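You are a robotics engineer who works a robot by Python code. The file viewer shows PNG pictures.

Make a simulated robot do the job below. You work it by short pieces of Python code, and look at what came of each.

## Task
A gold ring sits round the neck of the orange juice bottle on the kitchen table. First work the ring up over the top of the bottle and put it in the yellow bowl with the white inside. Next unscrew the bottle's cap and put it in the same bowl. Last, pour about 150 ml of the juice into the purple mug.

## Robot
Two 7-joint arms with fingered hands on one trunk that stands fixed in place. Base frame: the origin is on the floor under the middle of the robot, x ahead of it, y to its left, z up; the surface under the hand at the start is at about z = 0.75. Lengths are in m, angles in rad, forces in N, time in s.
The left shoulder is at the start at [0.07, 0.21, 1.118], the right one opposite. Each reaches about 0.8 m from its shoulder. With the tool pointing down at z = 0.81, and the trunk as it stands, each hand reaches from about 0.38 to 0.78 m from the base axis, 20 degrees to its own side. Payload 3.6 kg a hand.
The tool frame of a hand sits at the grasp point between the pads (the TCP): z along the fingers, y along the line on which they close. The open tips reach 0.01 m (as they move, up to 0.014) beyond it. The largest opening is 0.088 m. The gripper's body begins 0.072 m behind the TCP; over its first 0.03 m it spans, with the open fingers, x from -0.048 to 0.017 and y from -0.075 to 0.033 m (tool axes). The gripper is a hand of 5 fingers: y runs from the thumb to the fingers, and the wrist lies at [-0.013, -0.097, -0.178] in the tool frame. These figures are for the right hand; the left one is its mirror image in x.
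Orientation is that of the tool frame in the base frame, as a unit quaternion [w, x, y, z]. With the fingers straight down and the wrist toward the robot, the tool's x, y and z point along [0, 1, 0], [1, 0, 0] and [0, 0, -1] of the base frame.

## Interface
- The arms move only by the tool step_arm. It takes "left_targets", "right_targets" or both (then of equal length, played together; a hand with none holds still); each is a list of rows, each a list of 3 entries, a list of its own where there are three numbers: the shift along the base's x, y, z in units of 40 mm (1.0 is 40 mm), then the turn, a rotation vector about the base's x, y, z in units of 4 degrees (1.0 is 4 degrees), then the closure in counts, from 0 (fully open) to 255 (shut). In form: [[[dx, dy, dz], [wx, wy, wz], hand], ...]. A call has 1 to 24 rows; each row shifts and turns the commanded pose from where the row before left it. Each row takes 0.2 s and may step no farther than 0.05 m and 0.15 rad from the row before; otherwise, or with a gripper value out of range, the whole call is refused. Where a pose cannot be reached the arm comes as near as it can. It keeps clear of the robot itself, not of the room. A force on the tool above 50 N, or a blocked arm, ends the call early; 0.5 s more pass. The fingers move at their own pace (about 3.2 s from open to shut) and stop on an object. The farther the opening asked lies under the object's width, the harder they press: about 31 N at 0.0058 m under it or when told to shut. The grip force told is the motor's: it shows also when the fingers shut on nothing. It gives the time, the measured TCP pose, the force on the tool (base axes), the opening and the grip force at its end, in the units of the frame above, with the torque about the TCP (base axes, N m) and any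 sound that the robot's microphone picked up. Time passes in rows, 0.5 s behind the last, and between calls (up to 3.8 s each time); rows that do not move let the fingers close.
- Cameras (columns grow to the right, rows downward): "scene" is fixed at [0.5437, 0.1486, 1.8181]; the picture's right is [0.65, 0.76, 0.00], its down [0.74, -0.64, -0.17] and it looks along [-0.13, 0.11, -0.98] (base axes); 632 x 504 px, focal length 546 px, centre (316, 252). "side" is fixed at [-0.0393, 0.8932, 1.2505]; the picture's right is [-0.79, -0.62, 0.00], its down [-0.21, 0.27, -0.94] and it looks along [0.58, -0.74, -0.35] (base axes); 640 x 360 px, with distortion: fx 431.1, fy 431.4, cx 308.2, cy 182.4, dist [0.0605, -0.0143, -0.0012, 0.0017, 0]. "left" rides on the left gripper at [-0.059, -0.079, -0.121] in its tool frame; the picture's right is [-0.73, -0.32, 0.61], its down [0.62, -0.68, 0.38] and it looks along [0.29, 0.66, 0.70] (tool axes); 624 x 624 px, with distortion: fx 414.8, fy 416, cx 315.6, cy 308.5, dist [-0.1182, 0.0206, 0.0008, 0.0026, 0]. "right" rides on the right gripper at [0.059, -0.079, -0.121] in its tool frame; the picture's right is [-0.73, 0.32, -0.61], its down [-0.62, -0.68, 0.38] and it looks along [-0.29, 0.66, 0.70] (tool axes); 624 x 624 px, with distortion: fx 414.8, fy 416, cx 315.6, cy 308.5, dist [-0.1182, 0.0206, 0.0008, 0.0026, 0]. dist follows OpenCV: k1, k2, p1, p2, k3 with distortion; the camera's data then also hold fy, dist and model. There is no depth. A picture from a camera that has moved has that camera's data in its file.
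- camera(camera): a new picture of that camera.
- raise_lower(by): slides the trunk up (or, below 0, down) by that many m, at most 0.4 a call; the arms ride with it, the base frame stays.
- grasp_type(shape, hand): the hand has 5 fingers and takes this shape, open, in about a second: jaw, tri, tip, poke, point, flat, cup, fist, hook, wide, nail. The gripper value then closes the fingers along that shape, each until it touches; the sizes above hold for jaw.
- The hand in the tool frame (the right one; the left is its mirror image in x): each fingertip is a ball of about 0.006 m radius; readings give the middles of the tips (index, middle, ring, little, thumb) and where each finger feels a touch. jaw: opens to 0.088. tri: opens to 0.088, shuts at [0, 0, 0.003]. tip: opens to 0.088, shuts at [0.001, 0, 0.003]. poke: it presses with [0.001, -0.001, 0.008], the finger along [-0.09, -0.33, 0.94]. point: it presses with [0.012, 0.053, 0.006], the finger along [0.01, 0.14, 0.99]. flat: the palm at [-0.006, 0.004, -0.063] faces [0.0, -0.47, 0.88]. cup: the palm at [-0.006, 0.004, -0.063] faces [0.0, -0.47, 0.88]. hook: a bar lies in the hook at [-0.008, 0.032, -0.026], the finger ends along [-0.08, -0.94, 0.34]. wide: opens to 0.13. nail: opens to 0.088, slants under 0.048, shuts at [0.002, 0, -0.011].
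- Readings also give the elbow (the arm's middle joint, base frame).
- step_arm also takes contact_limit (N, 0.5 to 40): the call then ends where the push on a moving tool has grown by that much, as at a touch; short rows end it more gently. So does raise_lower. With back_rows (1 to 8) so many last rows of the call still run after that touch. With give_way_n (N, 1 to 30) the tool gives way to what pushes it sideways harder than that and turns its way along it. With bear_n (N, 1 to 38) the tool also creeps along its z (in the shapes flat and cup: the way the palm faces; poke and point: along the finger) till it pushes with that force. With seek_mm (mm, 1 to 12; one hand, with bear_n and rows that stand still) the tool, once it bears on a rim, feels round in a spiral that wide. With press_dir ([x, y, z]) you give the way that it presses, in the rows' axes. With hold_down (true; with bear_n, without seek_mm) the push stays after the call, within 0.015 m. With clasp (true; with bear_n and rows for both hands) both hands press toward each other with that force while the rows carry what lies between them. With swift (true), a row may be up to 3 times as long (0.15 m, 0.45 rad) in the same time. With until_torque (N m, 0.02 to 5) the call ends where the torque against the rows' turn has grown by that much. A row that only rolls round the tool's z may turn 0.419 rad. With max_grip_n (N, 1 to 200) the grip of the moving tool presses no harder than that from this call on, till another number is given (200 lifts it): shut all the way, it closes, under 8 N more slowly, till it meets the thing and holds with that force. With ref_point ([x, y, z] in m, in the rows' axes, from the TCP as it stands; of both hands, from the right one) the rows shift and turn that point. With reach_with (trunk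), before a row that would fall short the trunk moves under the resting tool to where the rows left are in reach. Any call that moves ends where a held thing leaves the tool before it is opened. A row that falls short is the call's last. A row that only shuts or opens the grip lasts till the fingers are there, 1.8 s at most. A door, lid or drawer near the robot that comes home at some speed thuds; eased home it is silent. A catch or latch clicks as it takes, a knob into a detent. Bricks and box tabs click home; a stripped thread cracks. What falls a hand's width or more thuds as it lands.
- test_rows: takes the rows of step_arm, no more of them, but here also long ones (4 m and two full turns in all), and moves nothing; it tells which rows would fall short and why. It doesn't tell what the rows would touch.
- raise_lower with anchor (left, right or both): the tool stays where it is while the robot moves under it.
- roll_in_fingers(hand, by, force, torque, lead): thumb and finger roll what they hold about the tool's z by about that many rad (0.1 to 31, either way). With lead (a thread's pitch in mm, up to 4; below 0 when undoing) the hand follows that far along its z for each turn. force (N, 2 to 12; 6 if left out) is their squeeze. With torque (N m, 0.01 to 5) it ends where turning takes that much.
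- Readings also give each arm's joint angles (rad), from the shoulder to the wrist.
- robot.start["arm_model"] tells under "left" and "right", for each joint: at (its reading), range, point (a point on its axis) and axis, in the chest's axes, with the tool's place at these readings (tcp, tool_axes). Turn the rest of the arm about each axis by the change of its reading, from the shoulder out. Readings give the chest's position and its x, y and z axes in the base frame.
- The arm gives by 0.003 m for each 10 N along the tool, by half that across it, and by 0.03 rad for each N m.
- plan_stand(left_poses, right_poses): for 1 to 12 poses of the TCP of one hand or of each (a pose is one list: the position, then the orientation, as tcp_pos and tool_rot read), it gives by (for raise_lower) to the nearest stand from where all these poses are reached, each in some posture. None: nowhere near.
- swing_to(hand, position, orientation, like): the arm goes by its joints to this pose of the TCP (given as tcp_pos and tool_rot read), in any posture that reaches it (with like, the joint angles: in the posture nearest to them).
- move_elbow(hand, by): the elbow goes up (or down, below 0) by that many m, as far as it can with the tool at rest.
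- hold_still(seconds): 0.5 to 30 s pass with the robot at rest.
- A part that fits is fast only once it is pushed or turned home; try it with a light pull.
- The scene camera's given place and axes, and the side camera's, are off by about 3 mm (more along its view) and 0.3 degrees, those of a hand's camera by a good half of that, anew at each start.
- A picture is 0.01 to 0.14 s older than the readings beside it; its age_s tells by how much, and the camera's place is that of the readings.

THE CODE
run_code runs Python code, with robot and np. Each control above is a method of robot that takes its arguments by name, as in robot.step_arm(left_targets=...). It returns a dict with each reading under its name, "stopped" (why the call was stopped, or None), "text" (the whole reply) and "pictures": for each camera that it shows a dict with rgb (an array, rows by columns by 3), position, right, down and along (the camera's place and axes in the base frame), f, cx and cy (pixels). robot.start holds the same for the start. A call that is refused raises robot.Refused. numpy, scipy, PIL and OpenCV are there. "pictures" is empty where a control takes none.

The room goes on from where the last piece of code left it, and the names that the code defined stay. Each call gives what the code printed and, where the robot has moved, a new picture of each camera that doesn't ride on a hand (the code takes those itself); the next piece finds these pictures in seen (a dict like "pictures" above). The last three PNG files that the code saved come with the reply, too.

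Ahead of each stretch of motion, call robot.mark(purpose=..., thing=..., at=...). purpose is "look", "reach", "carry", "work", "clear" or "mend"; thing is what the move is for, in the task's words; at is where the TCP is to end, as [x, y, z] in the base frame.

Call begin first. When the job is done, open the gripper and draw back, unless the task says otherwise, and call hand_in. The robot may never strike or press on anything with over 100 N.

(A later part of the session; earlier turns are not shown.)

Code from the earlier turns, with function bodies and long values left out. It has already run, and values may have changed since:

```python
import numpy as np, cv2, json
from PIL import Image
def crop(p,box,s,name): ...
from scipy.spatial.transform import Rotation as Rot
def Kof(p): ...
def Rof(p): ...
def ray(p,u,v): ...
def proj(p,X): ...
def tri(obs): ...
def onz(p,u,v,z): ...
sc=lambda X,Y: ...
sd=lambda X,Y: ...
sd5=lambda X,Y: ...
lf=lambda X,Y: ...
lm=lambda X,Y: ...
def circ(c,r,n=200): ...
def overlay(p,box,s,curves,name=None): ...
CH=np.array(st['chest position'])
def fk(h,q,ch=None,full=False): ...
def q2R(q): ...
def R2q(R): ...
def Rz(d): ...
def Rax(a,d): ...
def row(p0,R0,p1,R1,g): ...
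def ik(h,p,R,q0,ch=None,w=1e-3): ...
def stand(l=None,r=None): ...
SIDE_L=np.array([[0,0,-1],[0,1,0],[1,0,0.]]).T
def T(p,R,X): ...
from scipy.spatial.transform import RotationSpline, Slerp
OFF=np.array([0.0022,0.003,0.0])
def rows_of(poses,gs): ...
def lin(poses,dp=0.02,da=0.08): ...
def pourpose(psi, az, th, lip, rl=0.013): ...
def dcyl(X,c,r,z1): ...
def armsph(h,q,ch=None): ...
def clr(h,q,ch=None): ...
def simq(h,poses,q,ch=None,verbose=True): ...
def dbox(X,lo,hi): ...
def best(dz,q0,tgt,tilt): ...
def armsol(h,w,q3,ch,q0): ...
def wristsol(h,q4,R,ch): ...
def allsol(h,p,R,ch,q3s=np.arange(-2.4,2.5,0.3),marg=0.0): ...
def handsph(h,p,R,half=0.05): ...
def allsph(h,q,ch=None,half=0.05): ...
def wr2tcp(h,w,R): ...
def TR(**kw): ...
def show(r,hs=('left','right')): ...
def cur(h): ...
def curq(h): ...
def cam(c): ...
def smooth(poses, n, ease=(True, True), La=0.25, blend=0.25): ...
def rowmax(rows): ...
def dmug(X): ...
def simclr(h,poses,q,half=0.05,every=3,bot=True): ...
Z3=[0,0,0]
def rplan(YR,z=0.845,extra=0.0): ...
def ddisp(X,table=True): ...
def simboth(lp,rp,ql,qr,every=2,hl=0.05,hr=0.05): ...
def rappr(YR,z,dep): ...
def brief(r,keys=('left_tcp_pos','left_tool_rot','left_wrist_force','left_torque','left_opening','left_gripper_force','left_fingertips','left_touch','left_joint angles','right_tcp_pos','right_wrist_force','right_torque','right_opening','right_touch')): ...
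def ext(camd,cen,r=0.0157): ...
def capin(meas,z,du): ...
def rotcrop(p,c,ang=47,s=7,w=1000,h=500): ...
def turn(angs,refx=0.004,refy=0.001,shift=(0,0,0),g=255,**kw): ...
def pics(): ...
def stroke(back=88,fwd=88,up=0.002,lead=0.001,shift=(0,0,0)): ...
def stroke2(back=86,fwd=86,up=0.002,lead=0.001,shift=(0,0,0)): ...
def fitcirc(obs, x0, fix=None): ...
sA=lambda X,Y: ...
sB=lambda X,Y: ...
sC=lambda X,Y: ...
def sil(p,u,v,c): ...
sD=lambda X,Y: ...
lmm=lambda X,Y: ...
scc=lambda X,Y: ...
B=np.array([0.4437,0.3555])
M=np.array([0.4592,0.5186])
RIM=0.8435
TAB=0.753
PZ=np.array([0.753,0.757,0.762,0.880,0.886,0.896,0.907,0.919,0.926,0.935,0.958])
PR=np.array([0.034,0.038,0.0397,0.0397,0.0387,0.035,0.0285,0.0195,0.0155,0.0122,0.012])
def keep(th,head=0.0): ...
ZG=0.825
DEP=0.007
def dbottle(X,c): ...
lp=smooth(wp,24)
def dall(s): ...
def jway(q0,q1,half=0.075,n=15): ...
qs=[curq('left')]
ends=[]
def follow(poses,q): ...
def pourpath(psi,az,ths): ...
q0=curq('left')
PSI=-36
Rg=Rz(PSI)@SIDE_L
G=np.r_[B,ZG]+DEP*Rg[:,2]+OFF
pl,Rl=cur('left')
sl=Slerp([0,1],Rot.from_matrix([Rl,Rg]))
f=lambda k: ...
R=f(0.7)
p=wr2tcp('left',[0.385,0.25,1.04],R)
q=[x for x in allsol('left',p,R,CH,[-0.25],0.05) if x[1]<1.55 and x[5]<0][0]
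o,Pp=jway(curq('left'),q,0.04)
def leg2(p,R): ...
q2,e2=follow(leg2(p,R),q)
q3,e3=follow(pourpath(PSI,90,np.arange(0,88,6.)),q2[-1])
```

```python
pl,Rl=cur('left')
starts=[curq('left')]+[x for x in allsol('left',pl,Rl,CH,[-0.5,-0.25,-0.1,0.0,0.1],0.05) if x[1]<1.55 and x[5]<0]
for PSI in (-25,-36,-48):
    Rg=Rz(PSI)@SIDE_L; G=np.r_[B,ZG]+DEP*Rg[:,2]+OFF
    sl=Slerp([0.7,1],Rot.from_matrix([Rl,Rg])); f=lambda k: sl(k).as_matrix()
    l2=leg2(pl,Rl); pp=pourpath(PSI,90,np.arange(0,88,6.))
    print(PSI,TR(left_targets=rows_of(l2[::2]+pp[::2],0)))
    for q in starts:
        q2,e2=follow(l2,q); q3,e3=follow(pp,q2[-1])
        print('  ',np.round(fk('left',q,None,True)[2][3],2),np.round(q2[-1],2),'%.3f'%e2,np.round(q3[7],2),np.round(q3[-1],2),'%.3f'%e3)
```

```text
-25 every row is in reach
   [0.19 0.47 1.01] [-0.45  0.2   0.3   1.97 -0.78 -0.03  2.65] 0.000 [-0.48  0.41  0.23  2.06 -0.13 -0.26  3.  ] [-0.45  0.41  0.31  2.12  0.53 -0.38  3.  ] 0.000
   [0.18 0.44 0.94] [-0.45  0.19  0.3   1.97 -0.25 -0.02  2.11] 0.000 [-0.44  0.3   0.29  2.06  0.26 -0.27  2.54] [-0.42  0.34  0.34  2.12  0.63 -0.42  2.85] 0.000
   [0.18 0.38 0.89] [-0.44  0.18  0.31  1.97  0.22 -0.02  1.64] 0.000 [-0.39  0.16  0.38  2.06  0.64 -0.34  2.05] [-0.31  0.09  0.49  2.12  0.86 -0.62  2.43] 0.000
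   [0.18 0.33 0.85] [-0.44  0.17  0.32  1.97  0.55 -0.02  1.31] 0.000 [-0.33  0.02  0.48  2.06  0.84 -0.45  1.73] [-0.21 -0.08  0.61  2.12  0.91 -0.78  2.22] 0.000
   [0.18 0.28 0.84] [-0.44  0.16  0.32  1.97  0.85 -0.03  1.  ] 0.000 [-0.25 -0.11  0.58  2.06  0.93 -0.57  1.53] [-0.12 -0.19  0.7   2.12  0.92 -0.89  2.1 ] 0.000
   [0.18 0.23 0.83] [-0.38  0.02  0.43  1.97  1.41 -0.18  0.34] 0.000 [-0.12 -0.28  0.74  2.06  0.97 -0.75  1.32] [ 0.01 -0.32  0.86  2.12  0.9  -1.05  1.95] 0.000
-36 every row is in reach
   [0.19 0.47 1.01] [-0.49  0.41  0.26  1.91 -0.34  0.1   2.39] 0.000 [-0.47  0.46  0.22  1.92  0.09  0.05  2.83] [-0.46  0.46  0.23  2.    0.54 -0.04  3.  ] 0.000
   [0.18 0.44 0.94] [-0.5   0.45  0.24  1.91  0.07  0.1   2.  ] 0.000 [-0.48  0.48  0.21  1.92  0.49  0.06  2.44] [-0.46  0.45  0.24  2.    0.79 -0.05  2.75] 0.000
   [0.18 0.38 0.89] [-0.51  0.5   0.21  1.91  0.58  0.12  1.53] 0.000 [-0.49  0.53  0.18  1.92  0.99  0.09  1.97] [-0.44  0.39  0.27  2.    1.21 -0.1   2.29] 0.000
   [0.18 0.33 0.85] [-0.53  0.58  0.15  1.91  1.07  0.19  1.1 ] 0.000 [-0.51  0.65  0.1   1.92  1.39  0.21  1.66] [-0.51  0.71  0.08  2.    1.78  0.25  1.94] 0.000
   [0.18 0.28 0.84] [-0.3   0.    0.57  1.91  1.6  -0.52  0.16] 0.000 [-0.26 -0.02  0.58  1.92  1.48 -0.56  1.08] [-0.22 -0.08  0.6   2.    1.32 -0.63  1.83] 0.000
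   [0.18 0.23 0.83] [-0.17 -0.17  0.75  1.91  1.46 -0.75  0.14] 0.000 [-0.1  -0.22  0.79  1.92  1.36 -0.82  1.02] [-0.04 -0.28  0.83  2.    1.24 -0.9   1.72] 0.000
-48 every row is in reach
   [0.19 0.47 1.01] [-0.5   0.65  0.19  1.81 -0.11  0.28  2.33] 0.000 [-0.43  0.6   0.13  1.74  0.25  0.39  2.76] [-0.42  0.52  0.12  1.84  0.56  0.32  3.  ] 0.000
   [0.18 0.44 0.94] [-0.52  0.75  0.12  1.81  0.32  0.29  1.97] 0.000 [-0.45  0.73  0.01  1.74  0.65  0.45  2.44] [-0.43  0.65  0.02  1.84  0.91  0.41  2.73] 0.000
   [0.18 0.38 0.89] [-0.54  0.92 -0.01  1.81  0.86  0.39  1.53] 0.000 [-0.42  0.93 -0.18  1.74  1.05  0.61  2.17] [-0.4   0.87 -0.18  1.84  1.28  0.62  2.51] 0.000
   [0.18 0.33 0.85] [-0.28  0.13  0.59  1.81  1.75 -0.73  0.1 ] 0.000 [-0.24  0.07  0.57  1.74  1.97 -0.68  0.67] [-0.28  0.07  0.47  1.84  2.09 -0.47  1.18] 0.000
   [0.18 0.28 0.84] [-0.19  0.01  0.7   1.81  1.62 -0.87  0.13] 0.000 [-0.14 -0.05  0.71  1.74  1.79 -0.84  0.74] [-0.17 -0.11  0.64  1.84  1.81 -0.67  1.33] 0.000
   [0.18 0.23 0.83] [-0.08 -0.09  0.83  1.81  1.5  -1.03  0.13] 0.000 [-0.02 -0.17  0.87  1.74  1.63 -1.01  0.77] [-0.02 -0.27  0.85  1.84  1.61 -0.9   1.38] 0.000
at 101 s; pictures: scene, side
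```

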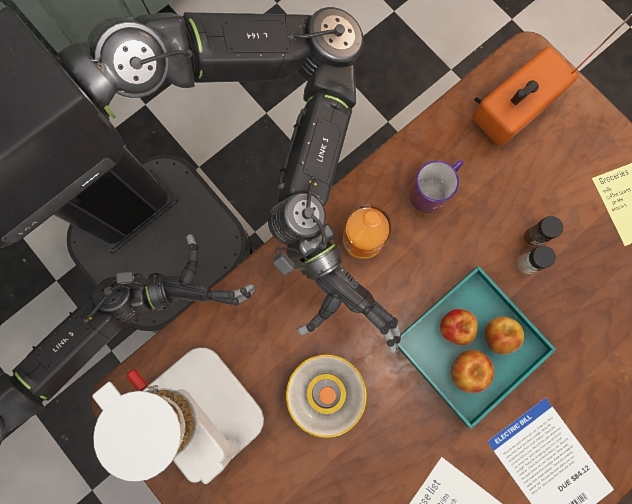

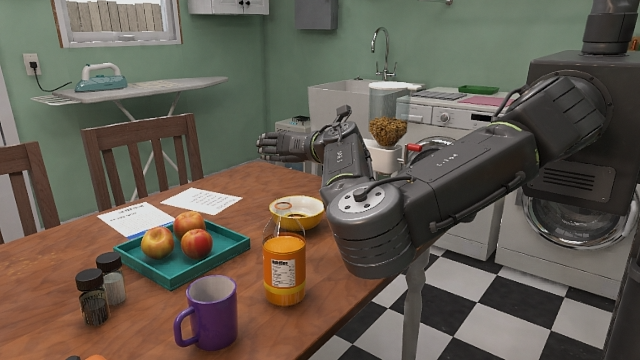

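```python
PSI=-28; Rg=Rz(PSI)@SIDE_L; G=np.r_[B,ZG]+DEP*Rg[:,2]-0.001*Rg[:,1]+OFF
sl=Slerp([0.7,1],Rot.from_matrix([Rl,Rg])); f=lambda k: sl(k).as_matrix()
l2=leg2(pl,Rl); q2,e2=follow(l2,curq('left'))
o=np.array([dall(allsph('left',x,None,0.075)) for x in q2]); print(np.round(o.T,3),e2,q2[:,3].max())
rows=rows_of(l2,[0]*17+[12,26,40]); t=TR(left_targets=rows); print(t,rowmax(rows))
if t.startswith('every') and o[:-4].min()>0.02:
    r=show(robot.step_arm(left_targets=rows),('left',))
    P23={c:cam(c) for c in ('left','right','side','scene')}
    pl,Rl=cur('left')
    cc=[circ([*B,0.9415],0.0155),circ([*B,0.8685],0.040),circ([*B,0.860],0.0385),circ([*M,RIM],0.040)]
    tips=[T(pl-OFF,Rl,x) for x in r['left_fingertips']]
    overlay(P23['left'],(0,0,624,624),2,cc+tips,'a.png')
    overlay(P23['scene'],(290,140,470,290),6,cc+tips,'b.png')
    overlay(P23['side'],(160,170,380,360),5,cc+tips,'c.png')
```

```text
[[0.075 0.076 0.077 0.069 0.059 0.052 0.047 0.044 0.043 0.043 0.054 0.06  0.057 0.044 0.033 0.028 0.023 0.016 0.012 0.011]
 [0.135 0.142 0.152 0.162 0.172 0.181 0.189 0.184 0.171 0.152 0.128 0.104 0.083 0.058 0.035 0.03  0.032 0.032 0.025 0.021]
 [0.131 0.138 0.148 0.155 0.159 0.164 0.168 0.173 0.179 0.182 0.183 0.18  0.17  0.155 0.142 0.135 0.131 0.131 0.131 0.132]] 0.0001267432621287999 2.491508371642064
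every row is in reach (np.float64(0.0325), 0.068)
t 106.2 stopped: None
   left_tcp_pos: [0.4512, 0.3552, 0.8248]
   left_tool_rot: [0.688, 0.167, 0.685, -0.174]
   left_wrist_force: [0.3, -0.6, -0.1]
   left_torque: [0.01, -0.01, 0.02]
   left_opening: 0.112
   left_gripper_force: 3.5
   left_shape: wide
   left_fingertips: [[-0.0052, 0.0583, -0.0043], [0.0088, 0.0602, -0.0029], [0.0232, 0.0609, -0.0056], [0.0368, 0.0592, -0.0238], [0.0006, -0.0623, -0.0052]]
   left_joint angles: [-0.468, 0.258, 0.288, 1.962, 0.215, 0.01, 1.719]
   left_elbow: [-0.039, 0.2982, 0.8442]
   left joints allow a turn about the tool's z of: [1.92, -3.491]
   chest position: [0.0018, 0.0002, 1.1187]
at 106 s; pictures: scene, side, a.png, b.png, c.png
```

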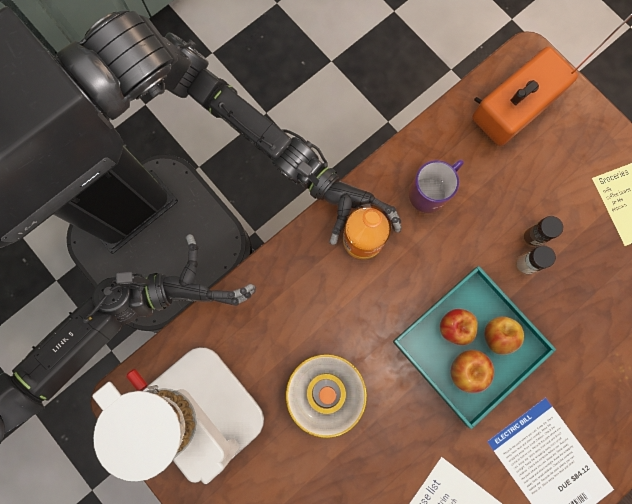

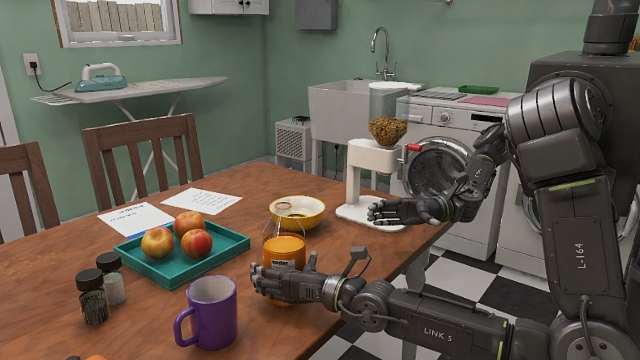

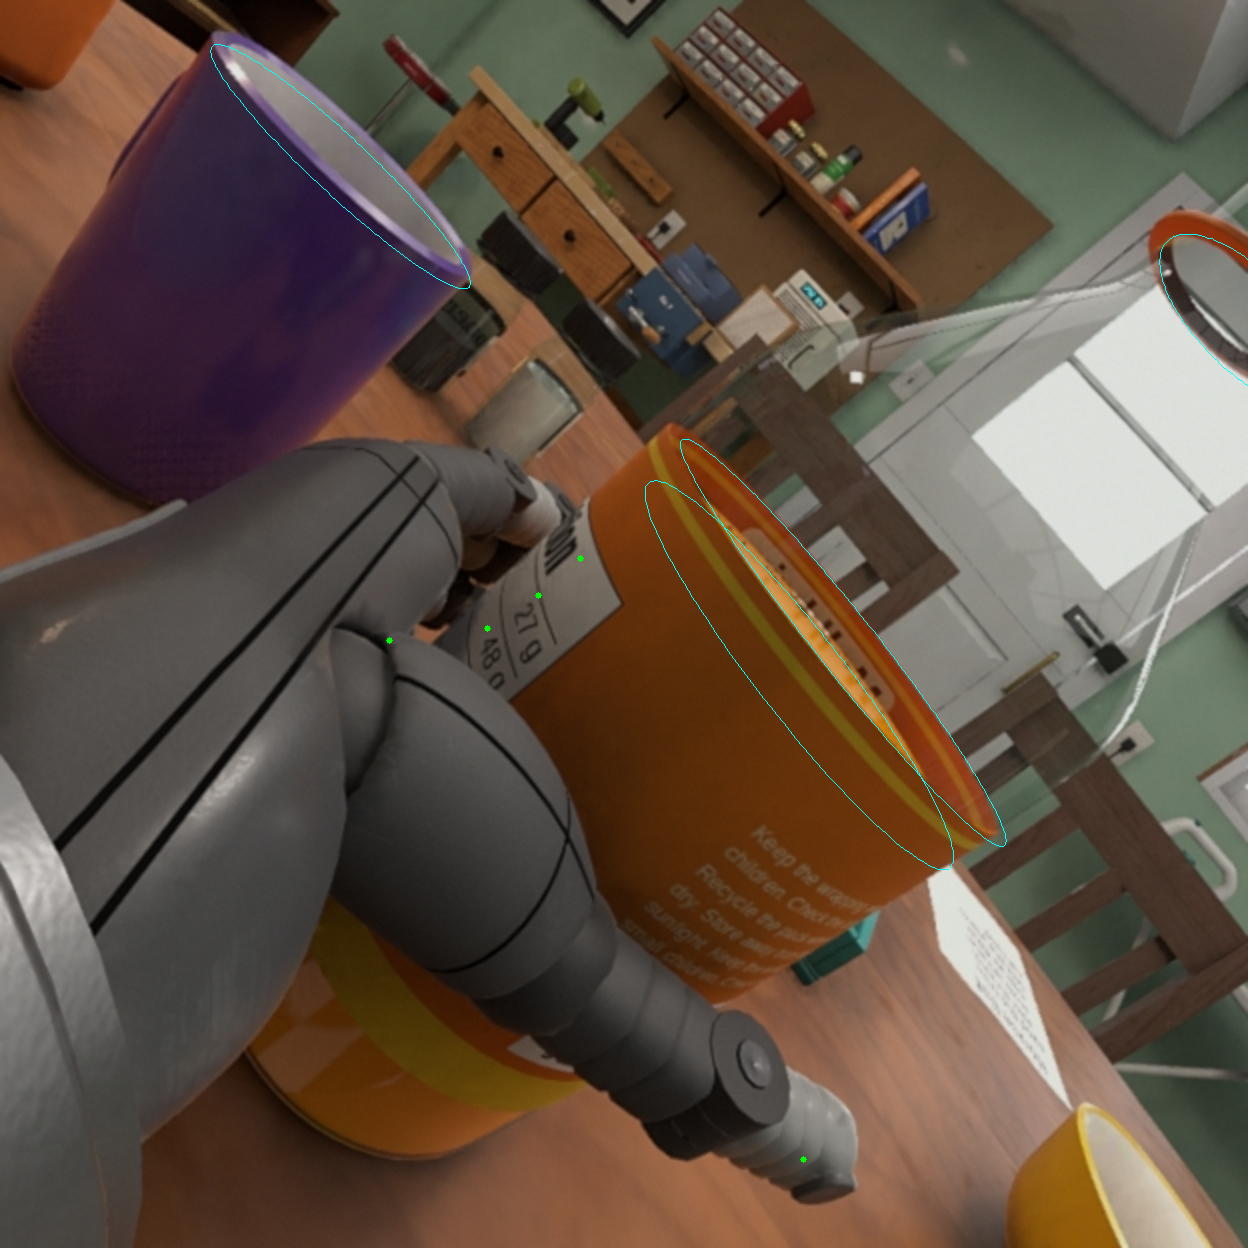

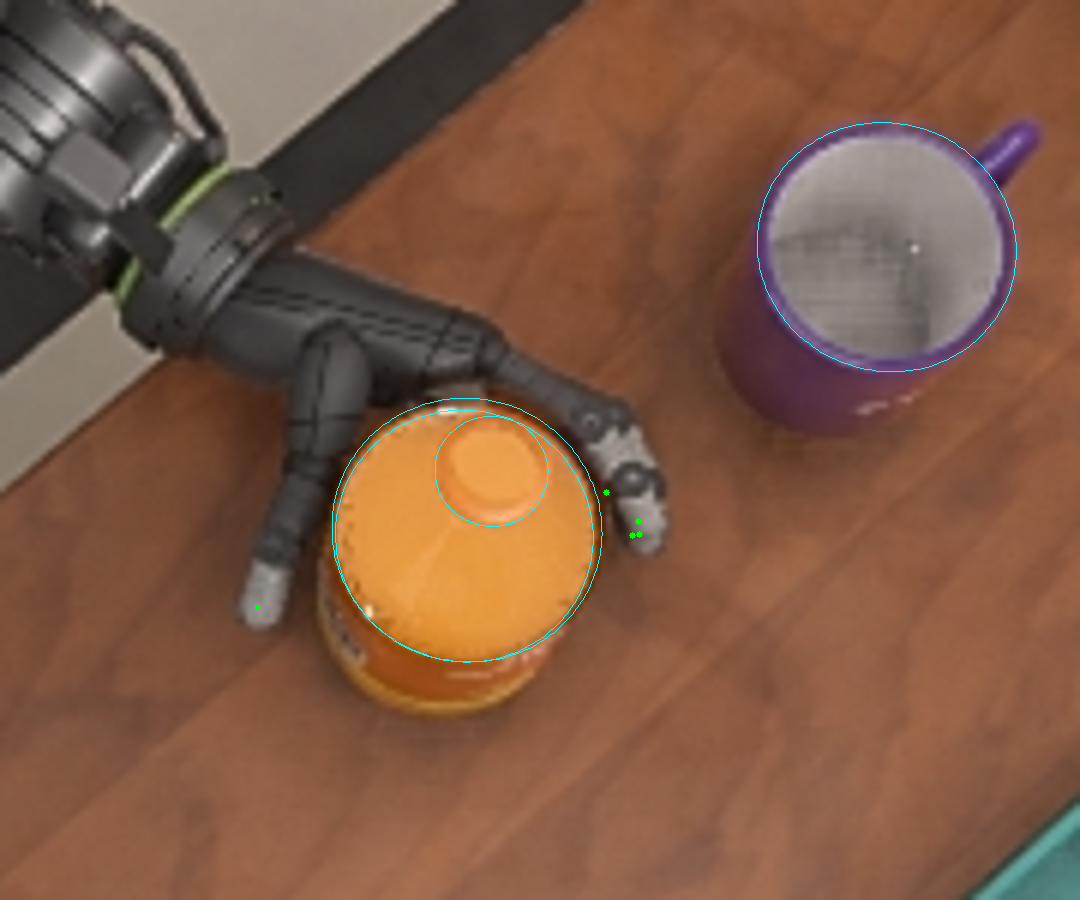

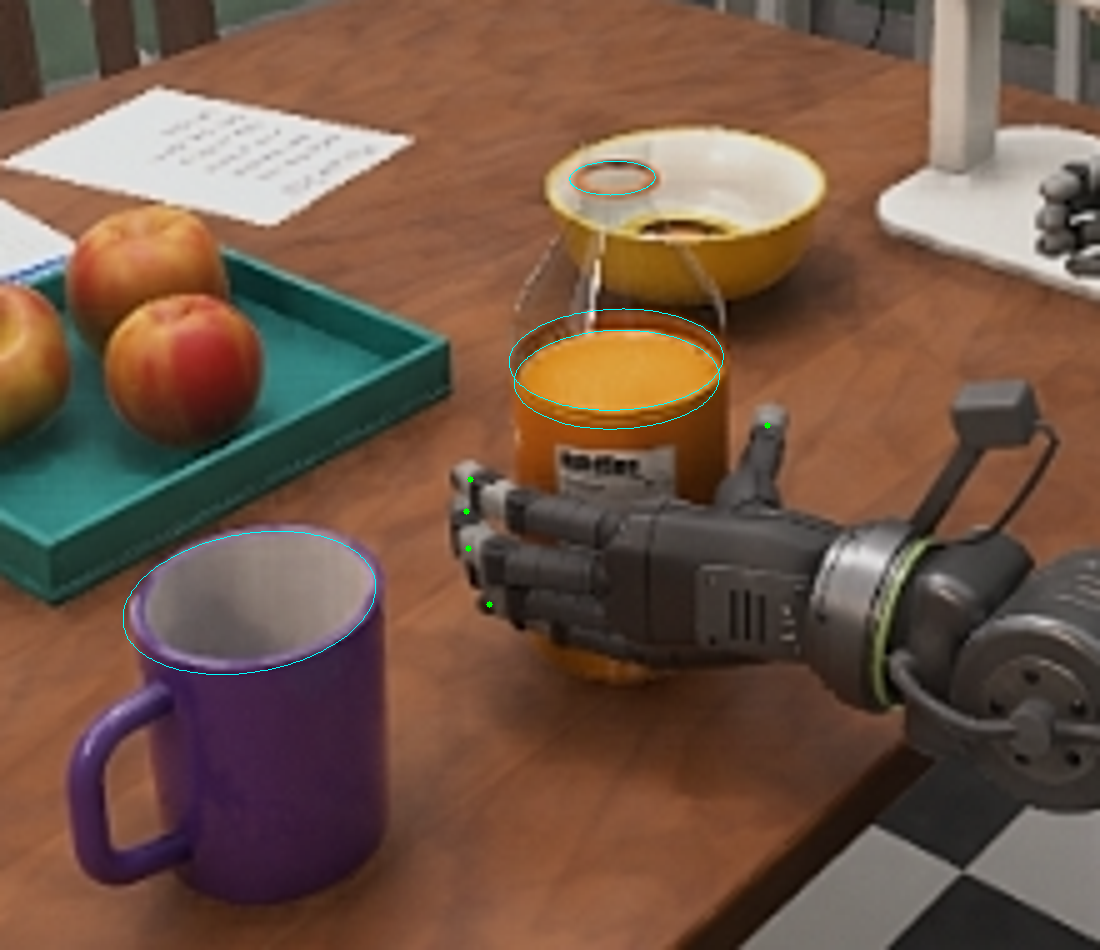

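```python
d=(-0.002*Rg[:,1]/0.04).tolist()
r=show(robot.step_arm(left_targets=[[d,Z3,60],[Z3,Z3,85],[Z3,Z3,100],[Z3,Z3,130],[Z3,Z3,130]],max_grip_n=28),('left',))
P24={c:cam(c) for c in ('left','right','side','scene')}
pl,Rl=cur('left'); pG,RG=pl.copy(),Rl.copy()
overlay(P24['left'],(0,0,624,624),2,cc,'a.png')
overlay(P24['scene'],(290,140,470,290),6,cc,'b.png')
overlay(P24['right'],(60,160,400,500),3,cc,'c.png');
```

```text
t 108.3 stopped: None
   left_tcp_pos: [0.449, 0.354, 0.8253]
   left_tool_rot: [0.686, 0.169, 0.686, -0.173]
   left_wrist_force: [-2.0, -0.4, -0.2]
   left_mean force: [-0.95, 0.81, -0.09]
   left_torque: [0.07, 0.04, 0.05]
   left_opening: 0.0821
   left_gripper_force: 11.7
   left_shape: wide
   left_fingertips: [[-0.0055, 0.0495, 0.0021], [0.0087, 0.0445, 0.0045], [0.0228, 0.0442, -0.0001], [0.0353, 0.0462, -0.0153], [-0.0008, -0.0466, 0.0018]]
   left_touch: [[-0.007, 0.0333, -0.0287], -, [0.0237, 0.0391, -0.0008], [0.0369, 0.0329, -0.0299], [-0.0012, -0.0359, -0.0207]]
   left_joint angles: [-0.473, 0.253, 0.29, 1.969, 0.211, 0.01, 1.716]
   left_elbow: [-0.0418, 0.2949, 0.8455]
   left joints allow a turn about the tool's z of: [2.094, -3.491]
   chest position: [0.0014, 0.0002, 1.1187]
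at 108 s; pictures: scene, side, a.png, b.png, c.png
```

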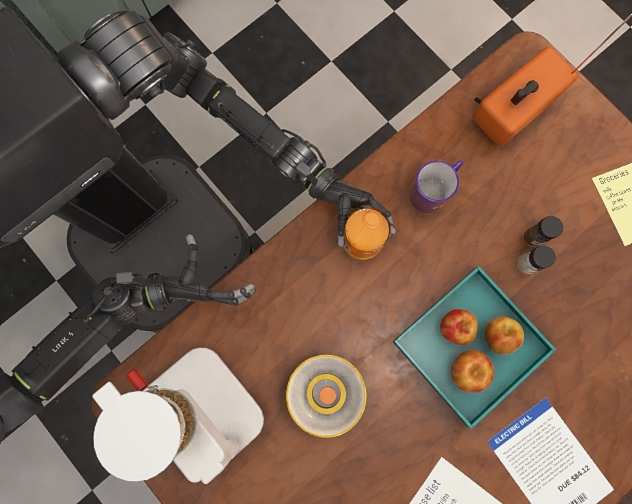

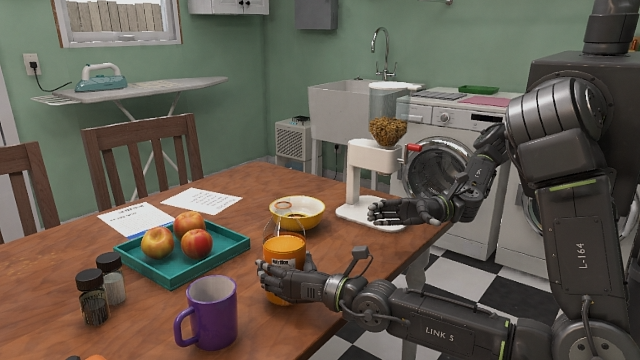

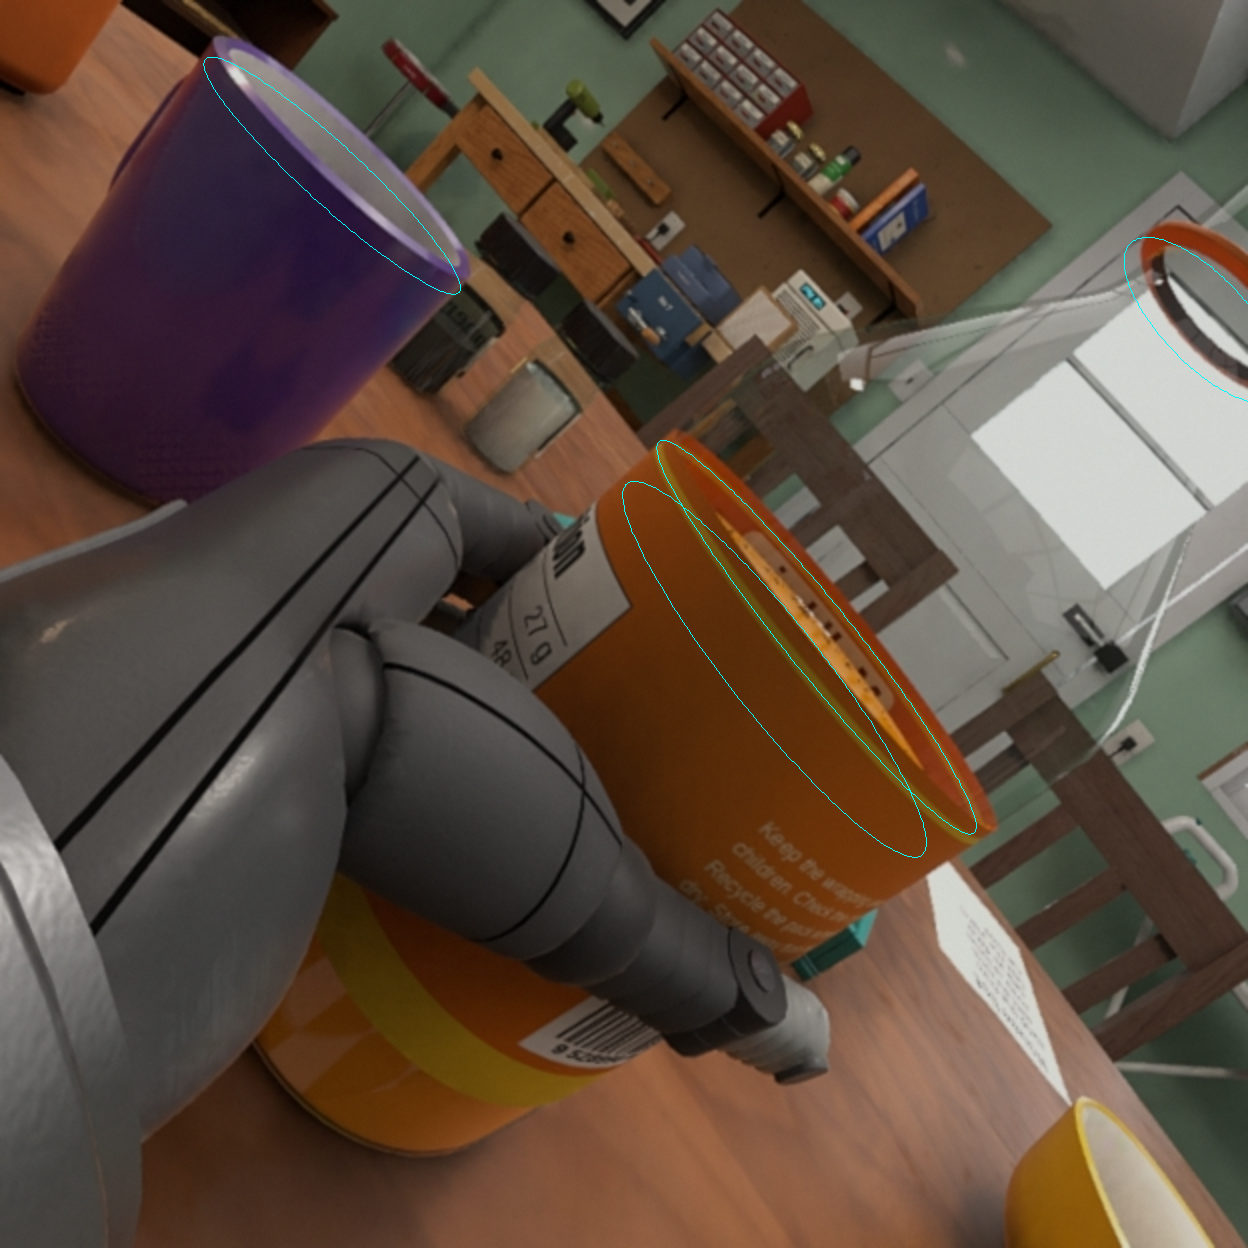

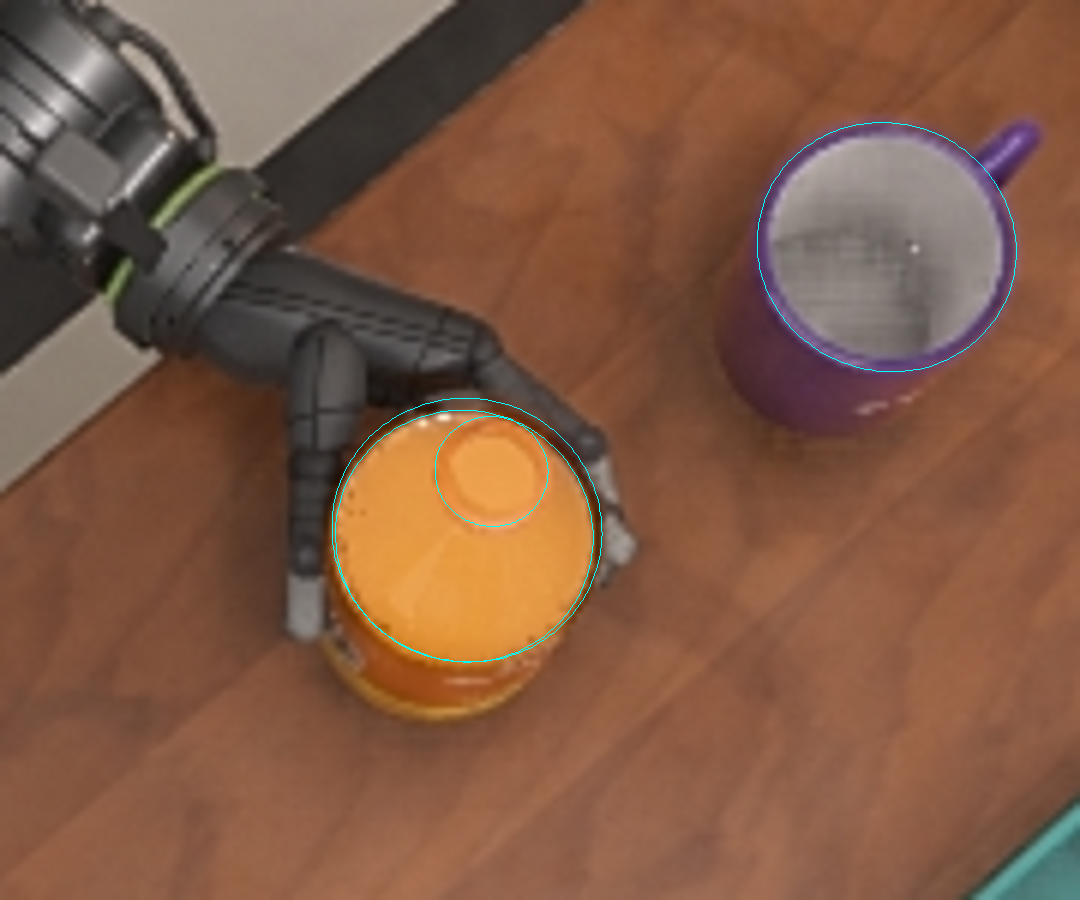

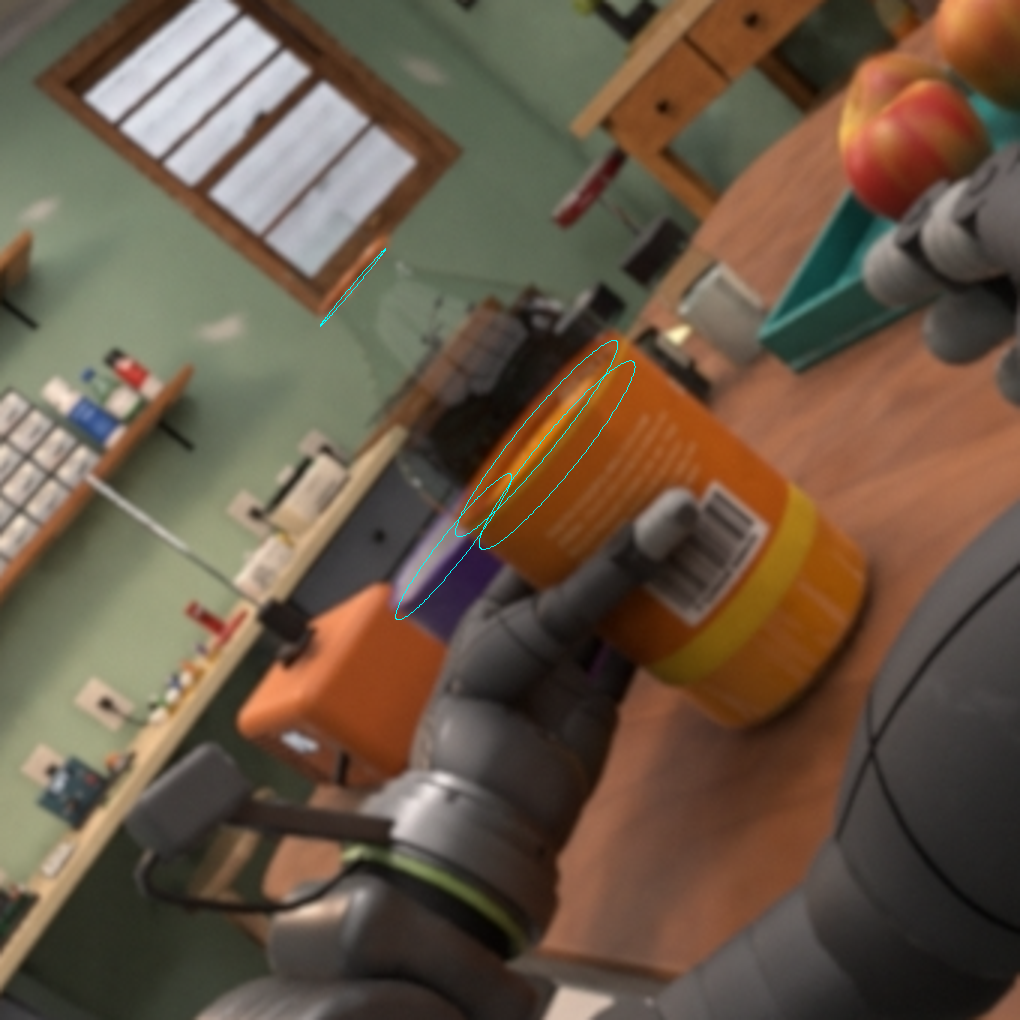

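```python
r=show(robot.step_arm(left_targets=[[Z3,Z3,160],[Z3,Z3,160]]),('left',))
```

```text
t 109.3 stopped: None
   left_tcp_pos: [0.4491, 0.3545, 0.8254]
   left_tool_rot: [0.687, 0.168, 0.685, -0.174]
   left_wrist_force: [-1.1, 0.6, 0.8]
   left_mean force: [-1.71, -0.43, 0.15]
   left_torque: [0.0, -0.04, 0.02]
   left_opening: 0.0816
   left_gripper_force: 20.2
   left_shape: wide
   left_fingertips: [[-0.0055, 0.0495, 0.0021], [0.0084, 0.0432, 0.0042], [0.0229, 0.043, 0.0001], [0.0356, 0.0469, -0.016], [0.0005, -0.0433, 0.0023]]
   left_touch: [[-0.0076, 0.0327, -0.029], [0.0094, 0.0388, 0.0038], [0.0236, 0.0387, 0.0001], -, [-0.0002, -0.0348, -0.0211]]
   left_joint angles: [-0.473, 0.253, 0.29, 1.969, 0.211, 0.01, 1.716]
   left_elbow: [-0.0391, 0.2948, 0.8443]
   left joints allow a turn about the tool's z of: [2.094, -3.491]
   chest position: [0.0014, 0.0004, 1.1187]
at 109 s; pictures: scene, side
```

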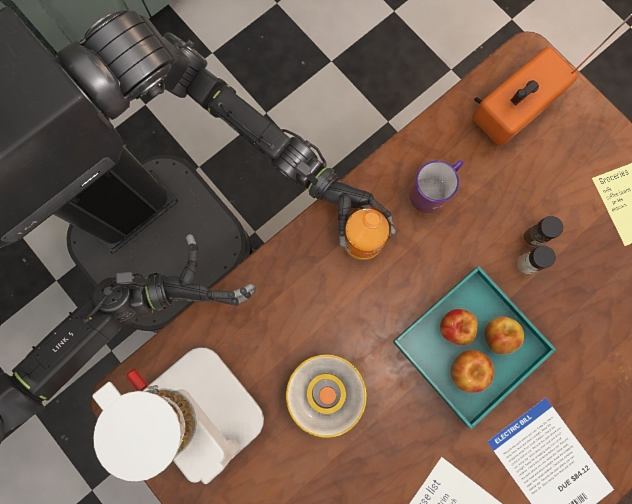

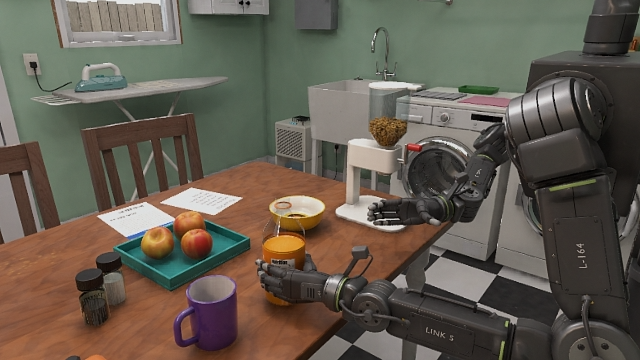

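```python
P24={c:cam(c) for c in ('left','right','side','scene')}
OF2=np.array([0.002,0.0007,0.0])
pG,RG=cur('left'); B4=np.array([0.4443,0.3553])
AX=RG.T@np.array([0,0,1.]); LT=RG.T@(np.r_[B4,0.958]+OF2-pG)      # bottle axis and mouth centre in the tool frame
AZ=88; dd=np.array([np.cos(np.radians(AZ)),np.sin(np.radians(AZ)),0]); ta=np.cross([0,0,1],dd)
LIPT=LT+RG.T@(0.012*dd)
def ppose(th,lip):
    R=Rax(ta,th)@RG; return np.array(lip)+OF2-R@LIPT,R
def lipat(th):
    return np.r_[M,0]-0.011*dd+[0,0,np.interp(th,[60,72,79,90],[0.905,0.876,0.8635,0.860])]
zz=np.linspace(0.753,0.958,42); tt=np.linspace(0,2*np.pi,24,endpoint=False)
BS=np.array([[B4[0]+np.interp(z,PZ,PR)*np.cos(t),B4[1]+np.interp(z,PZ,PR)*np.sin(t),z] for z in zz for t in tt]); BS=(BS+OF2-pG)@RG
def bcirc(z,r,p,R): return T(p-OF2,R,(circ([*B4,z],r)+OF2-pG)@RG)
pe,Re_=ppose(72,lipat(72)); print(pG,pe,ppose(80,lipat(80))[0],ppose(86,lipat(86))[0])
up=pG+[0,0,0.02]
lp=smooth([(pG,RG),(pG+[0,0,0.012],RG),(up+0.3*(pe-up)+[0,0,0.006],Rax(ta,22)@RG),(pe,Re_)],24,blend=0.3)
full=lp+[ppose(th,lipat(th)) for th in (76,80,84,88)]
qq,e=follow(full,curq('left'))
for (p,R),q in list(zip(full[1:],qq))[1::2]:
    X=T(p-OF2,R,BS); s=allsph('left',q,None,0.048); hs=handsph('left',p-OF2,R,0.05)
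    print('%.0f'%np.degrees(np.arccos((R@AX)[2].clip(-1,1))),np.round(T(p-OF2,R,LIPT)[0],3),np.round(q,2),'bottle: table %.3f mug %.3f | hand table %.3f mug %.3f arms %.3f'%(X[:,2].min()-TAB,dmug(X).min(),(hs[:,2]-hs[:,3]).min()-TAB,(dmug(s[:,:3])-s[:,3]).min(),dall(s)[2]))
print(e,rowmax(rows_of(lp,160)),TR(left_targets=rows_of(lp[::2]+full[-4:],160)))
```

```text
[0.4491 0.3545 0.8254] [0.4591 0.378  0.8478] [0.459  0.3754 0.8534] [0.459  0.3751 0.8654]
0 [0.445 0.367 0.967] [-0.48  0.26  0.3   2.    0.22 -0.02  1.72] bottle: table 0.009 mug 0.083 | hand table 0.028 mug 0.056 arms 0.155
1 [0.445 0.37  0.975] [-0.48  0.26  0.31  2.03  0.23 -0.05  1.74] bottle: table 0.016 mug 0.083 | hand table 0.036 mug 0.056 arms 0.154
8 [0.446 0.388 0.978] [-0.48  0.27  0.32  2.05  0.29 -0.1   1.8 ] bottle: table 0.019 mug 0.080 | hand table 0.042 mug 0.058 arms 0.156
18 [0.449 0.414 0.974] [-0.47  0.27  0.32  2.06  0.39 -0.15  1.88] bottle: table 0.019 mug 0.074 | hand table 0.036 mug 0.056 arms 0.162
26 [0.45  0.433 0.965] [-0.47  0.27  0.33  2.06  0.46 -0.19  1.95] bottle: table 0.019 mug 0.066 | hand table 0.030 mug 0.055 arms 0.167
34 [0.452 0.45  0.954] [-0.46  0.27  0.34  2.06  0.53 -0.22  2.02] bottle: table 0.019 mug 0.057 | hand table 0.025 mug 0.056 arms 0.171
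42 [0.454 0.466 0.941] [-0.46  0.27  0.34  2.06  0.6  -0.25  2.08] bottle: table 0.021 mug 0.047 | hand table 0.021 mug 0.057 arms 0.173
50 [0.455 0.48  0.926] [-0.45  0.27  0.35  2.06  0.68 -0.28  2.15] bottle: table 0.025 mug 0.038 | hand table 0.018 mug 0.059 arms 0.175
58 [0.456 0.492 0.909] [-0.44  0.27  0.36  2.06  0.75 -0.31  2.21] bottle: table 0.028 mug 0.028 | hand table 0.016 mug 0.062 arms 0.178
65 [0.458 0.501 0.893] [-0.44  0.27  0.37  2.05  0.82 -0.34  2.27] bottle: table 0.032 mug 0.020 | hand table 0.015 mug 0.066 arms 0.181
70 [0.459 0.506 0.881] [-0.43  0.27  0.37  2.05  0.87 -0.36  2.31] bottle: table 0.035 mug 0.013 | hand table 0.015 mug 0.068 arms 0.183
72 [0.459 0.508 0.876] [-0.43  0.27  0.38  2.05  0.89 -0.36  2.33] bottle: table 0.036 mug 0.011 | hand table 0.015 mug 0.069 arms 0.183
80 [0.459 0.508 0.863] [-0.42  0.24  0.4   2.07  0.93 -0.43  2.41] bottle: table 0.049 mug 0.008 | hand table 0.023 mug 0.079 arms 0.181
88 [0.459 0.508 0.861] [-0.39  0.2   0.44  2.12  0.94 -0.53  2.53] bottle: table 0.073 mug 0.010 | hand table 0.044 mug 0.087 arms 0.176
1.244877930450738e-06 (np.float64(0.0066), 0.089) every row is in reach
at 109 s; pictures: scene, side
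```

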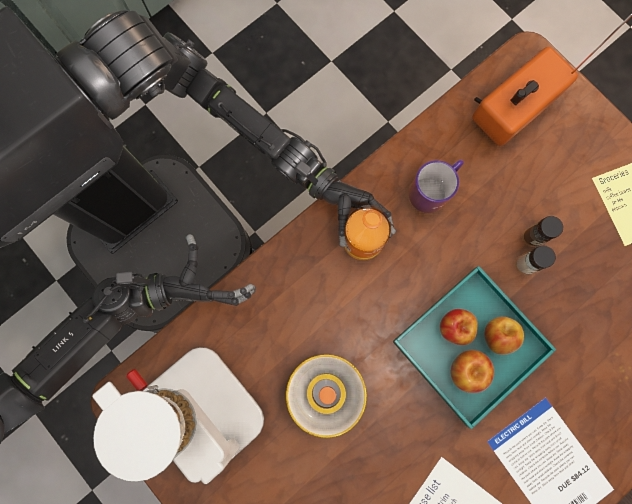

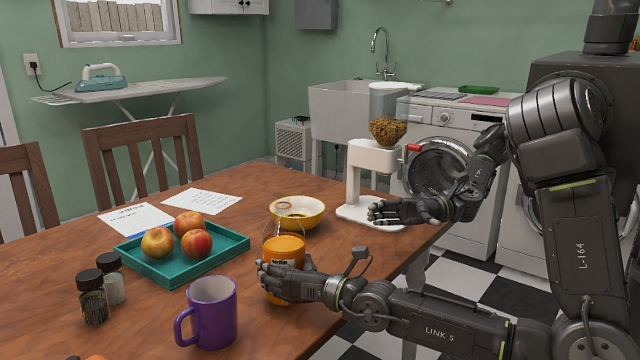

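```python
def lipat(th):
    return np.r_[M,0]-np.interp(th,[60,72,90],[0.022,0.011,0.011])*dd+[0,0,np.interp(th,[60,72,79,90],[0.912,0.884,0.869,0.863])]
pe,Re_=ppose(68,lipat(68))
lp=smooth([(pG,RG),(pG+[0,0,0.013],RG),(up+0.3*(pe-up)+[0,0,0.008],Rax(ta,20)@RG),(pe,Re_)],24,blend=0.33)
rows=rows_of(lp,160); t=TR(left_targets=rows); print(t)
def pourpics(extra=[]):
    Q={c:cam(c) for c in ('left','right','side','scene')}; p,R=cur('left')
    cc=[bcirc(0.9415,0.0155,p,R),bcirc(0.8685,0.04,p,R),T(p-OF2,R,LIPT)]+extra
    Image.fromarray(np.hstack([Q['left']['rgb'],Q['right']['rgb']])).save('a.png')
    overlay(Q['scene'],(320,145,470,270),7,cc,'b.png'); overlay(Q['side'],(170,220,330,360),7,cc,'c.png')
    print('tilt %.2f'%np.degrees(np.arccos((R@AX)[2])),'lip',T(p-OF2,R,LIPT)[0]); return Q
if t.startswith('every'):
    robot.mark(purpose='carry',thing='orange juice bottle',at=pe.tolist())
    r=show(robot.step_arm(left_targets=rows),('left',)); CMD=(pe,Re_)
    Q68=pourpics()
```

```text
every row is in reach
t 114.5 stopped: None
   left_tcp_pos: [0.461, 0.3761, 0.8553]
   left_tool_rot: [0.649, -0.247, 0.487, -0.529]
   left_wrist_force: [-1.2, -0.4, -5.5]
   left_torque: [0.04, -0.01, 0.0]
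   left_opening: 0.0787
   left_gripper_force: 27.7
   left_shape: wide
   left_fingertips: [[-0.0037, 0.0481, 0.0028], [0.0097, 0.0431, 0.0048], [0.0233, 0.0434, 0.0009], [0.0362, 0.0487, -0.0174], [-0.0007, -0.0411, 0.0029]]
   left_touch: [[-0.0049, 0.0393, -0.0129], [0.01, 0.0398, 0.0043], [0.0238, 0.0397, -0.0018], -, [-0.0011, -0.0345, -0.0199]]
   left_joint angles: [-0.436, 0.279, 0.372, 2.073, 0.801, -0.365, 2.353]
   left_elbow: [-0.0275, 0.3063, 0.8432]
   left joints allow a turn about the tool's z of: [2.443, -2.094]
   chest position: [0.0024, 0.0015, 1.1195]
tilt 67.71 lip [0.461  0.5032 0.8932]
at 115 s; pictures: scene, side, a.png, b.png, c.png
```

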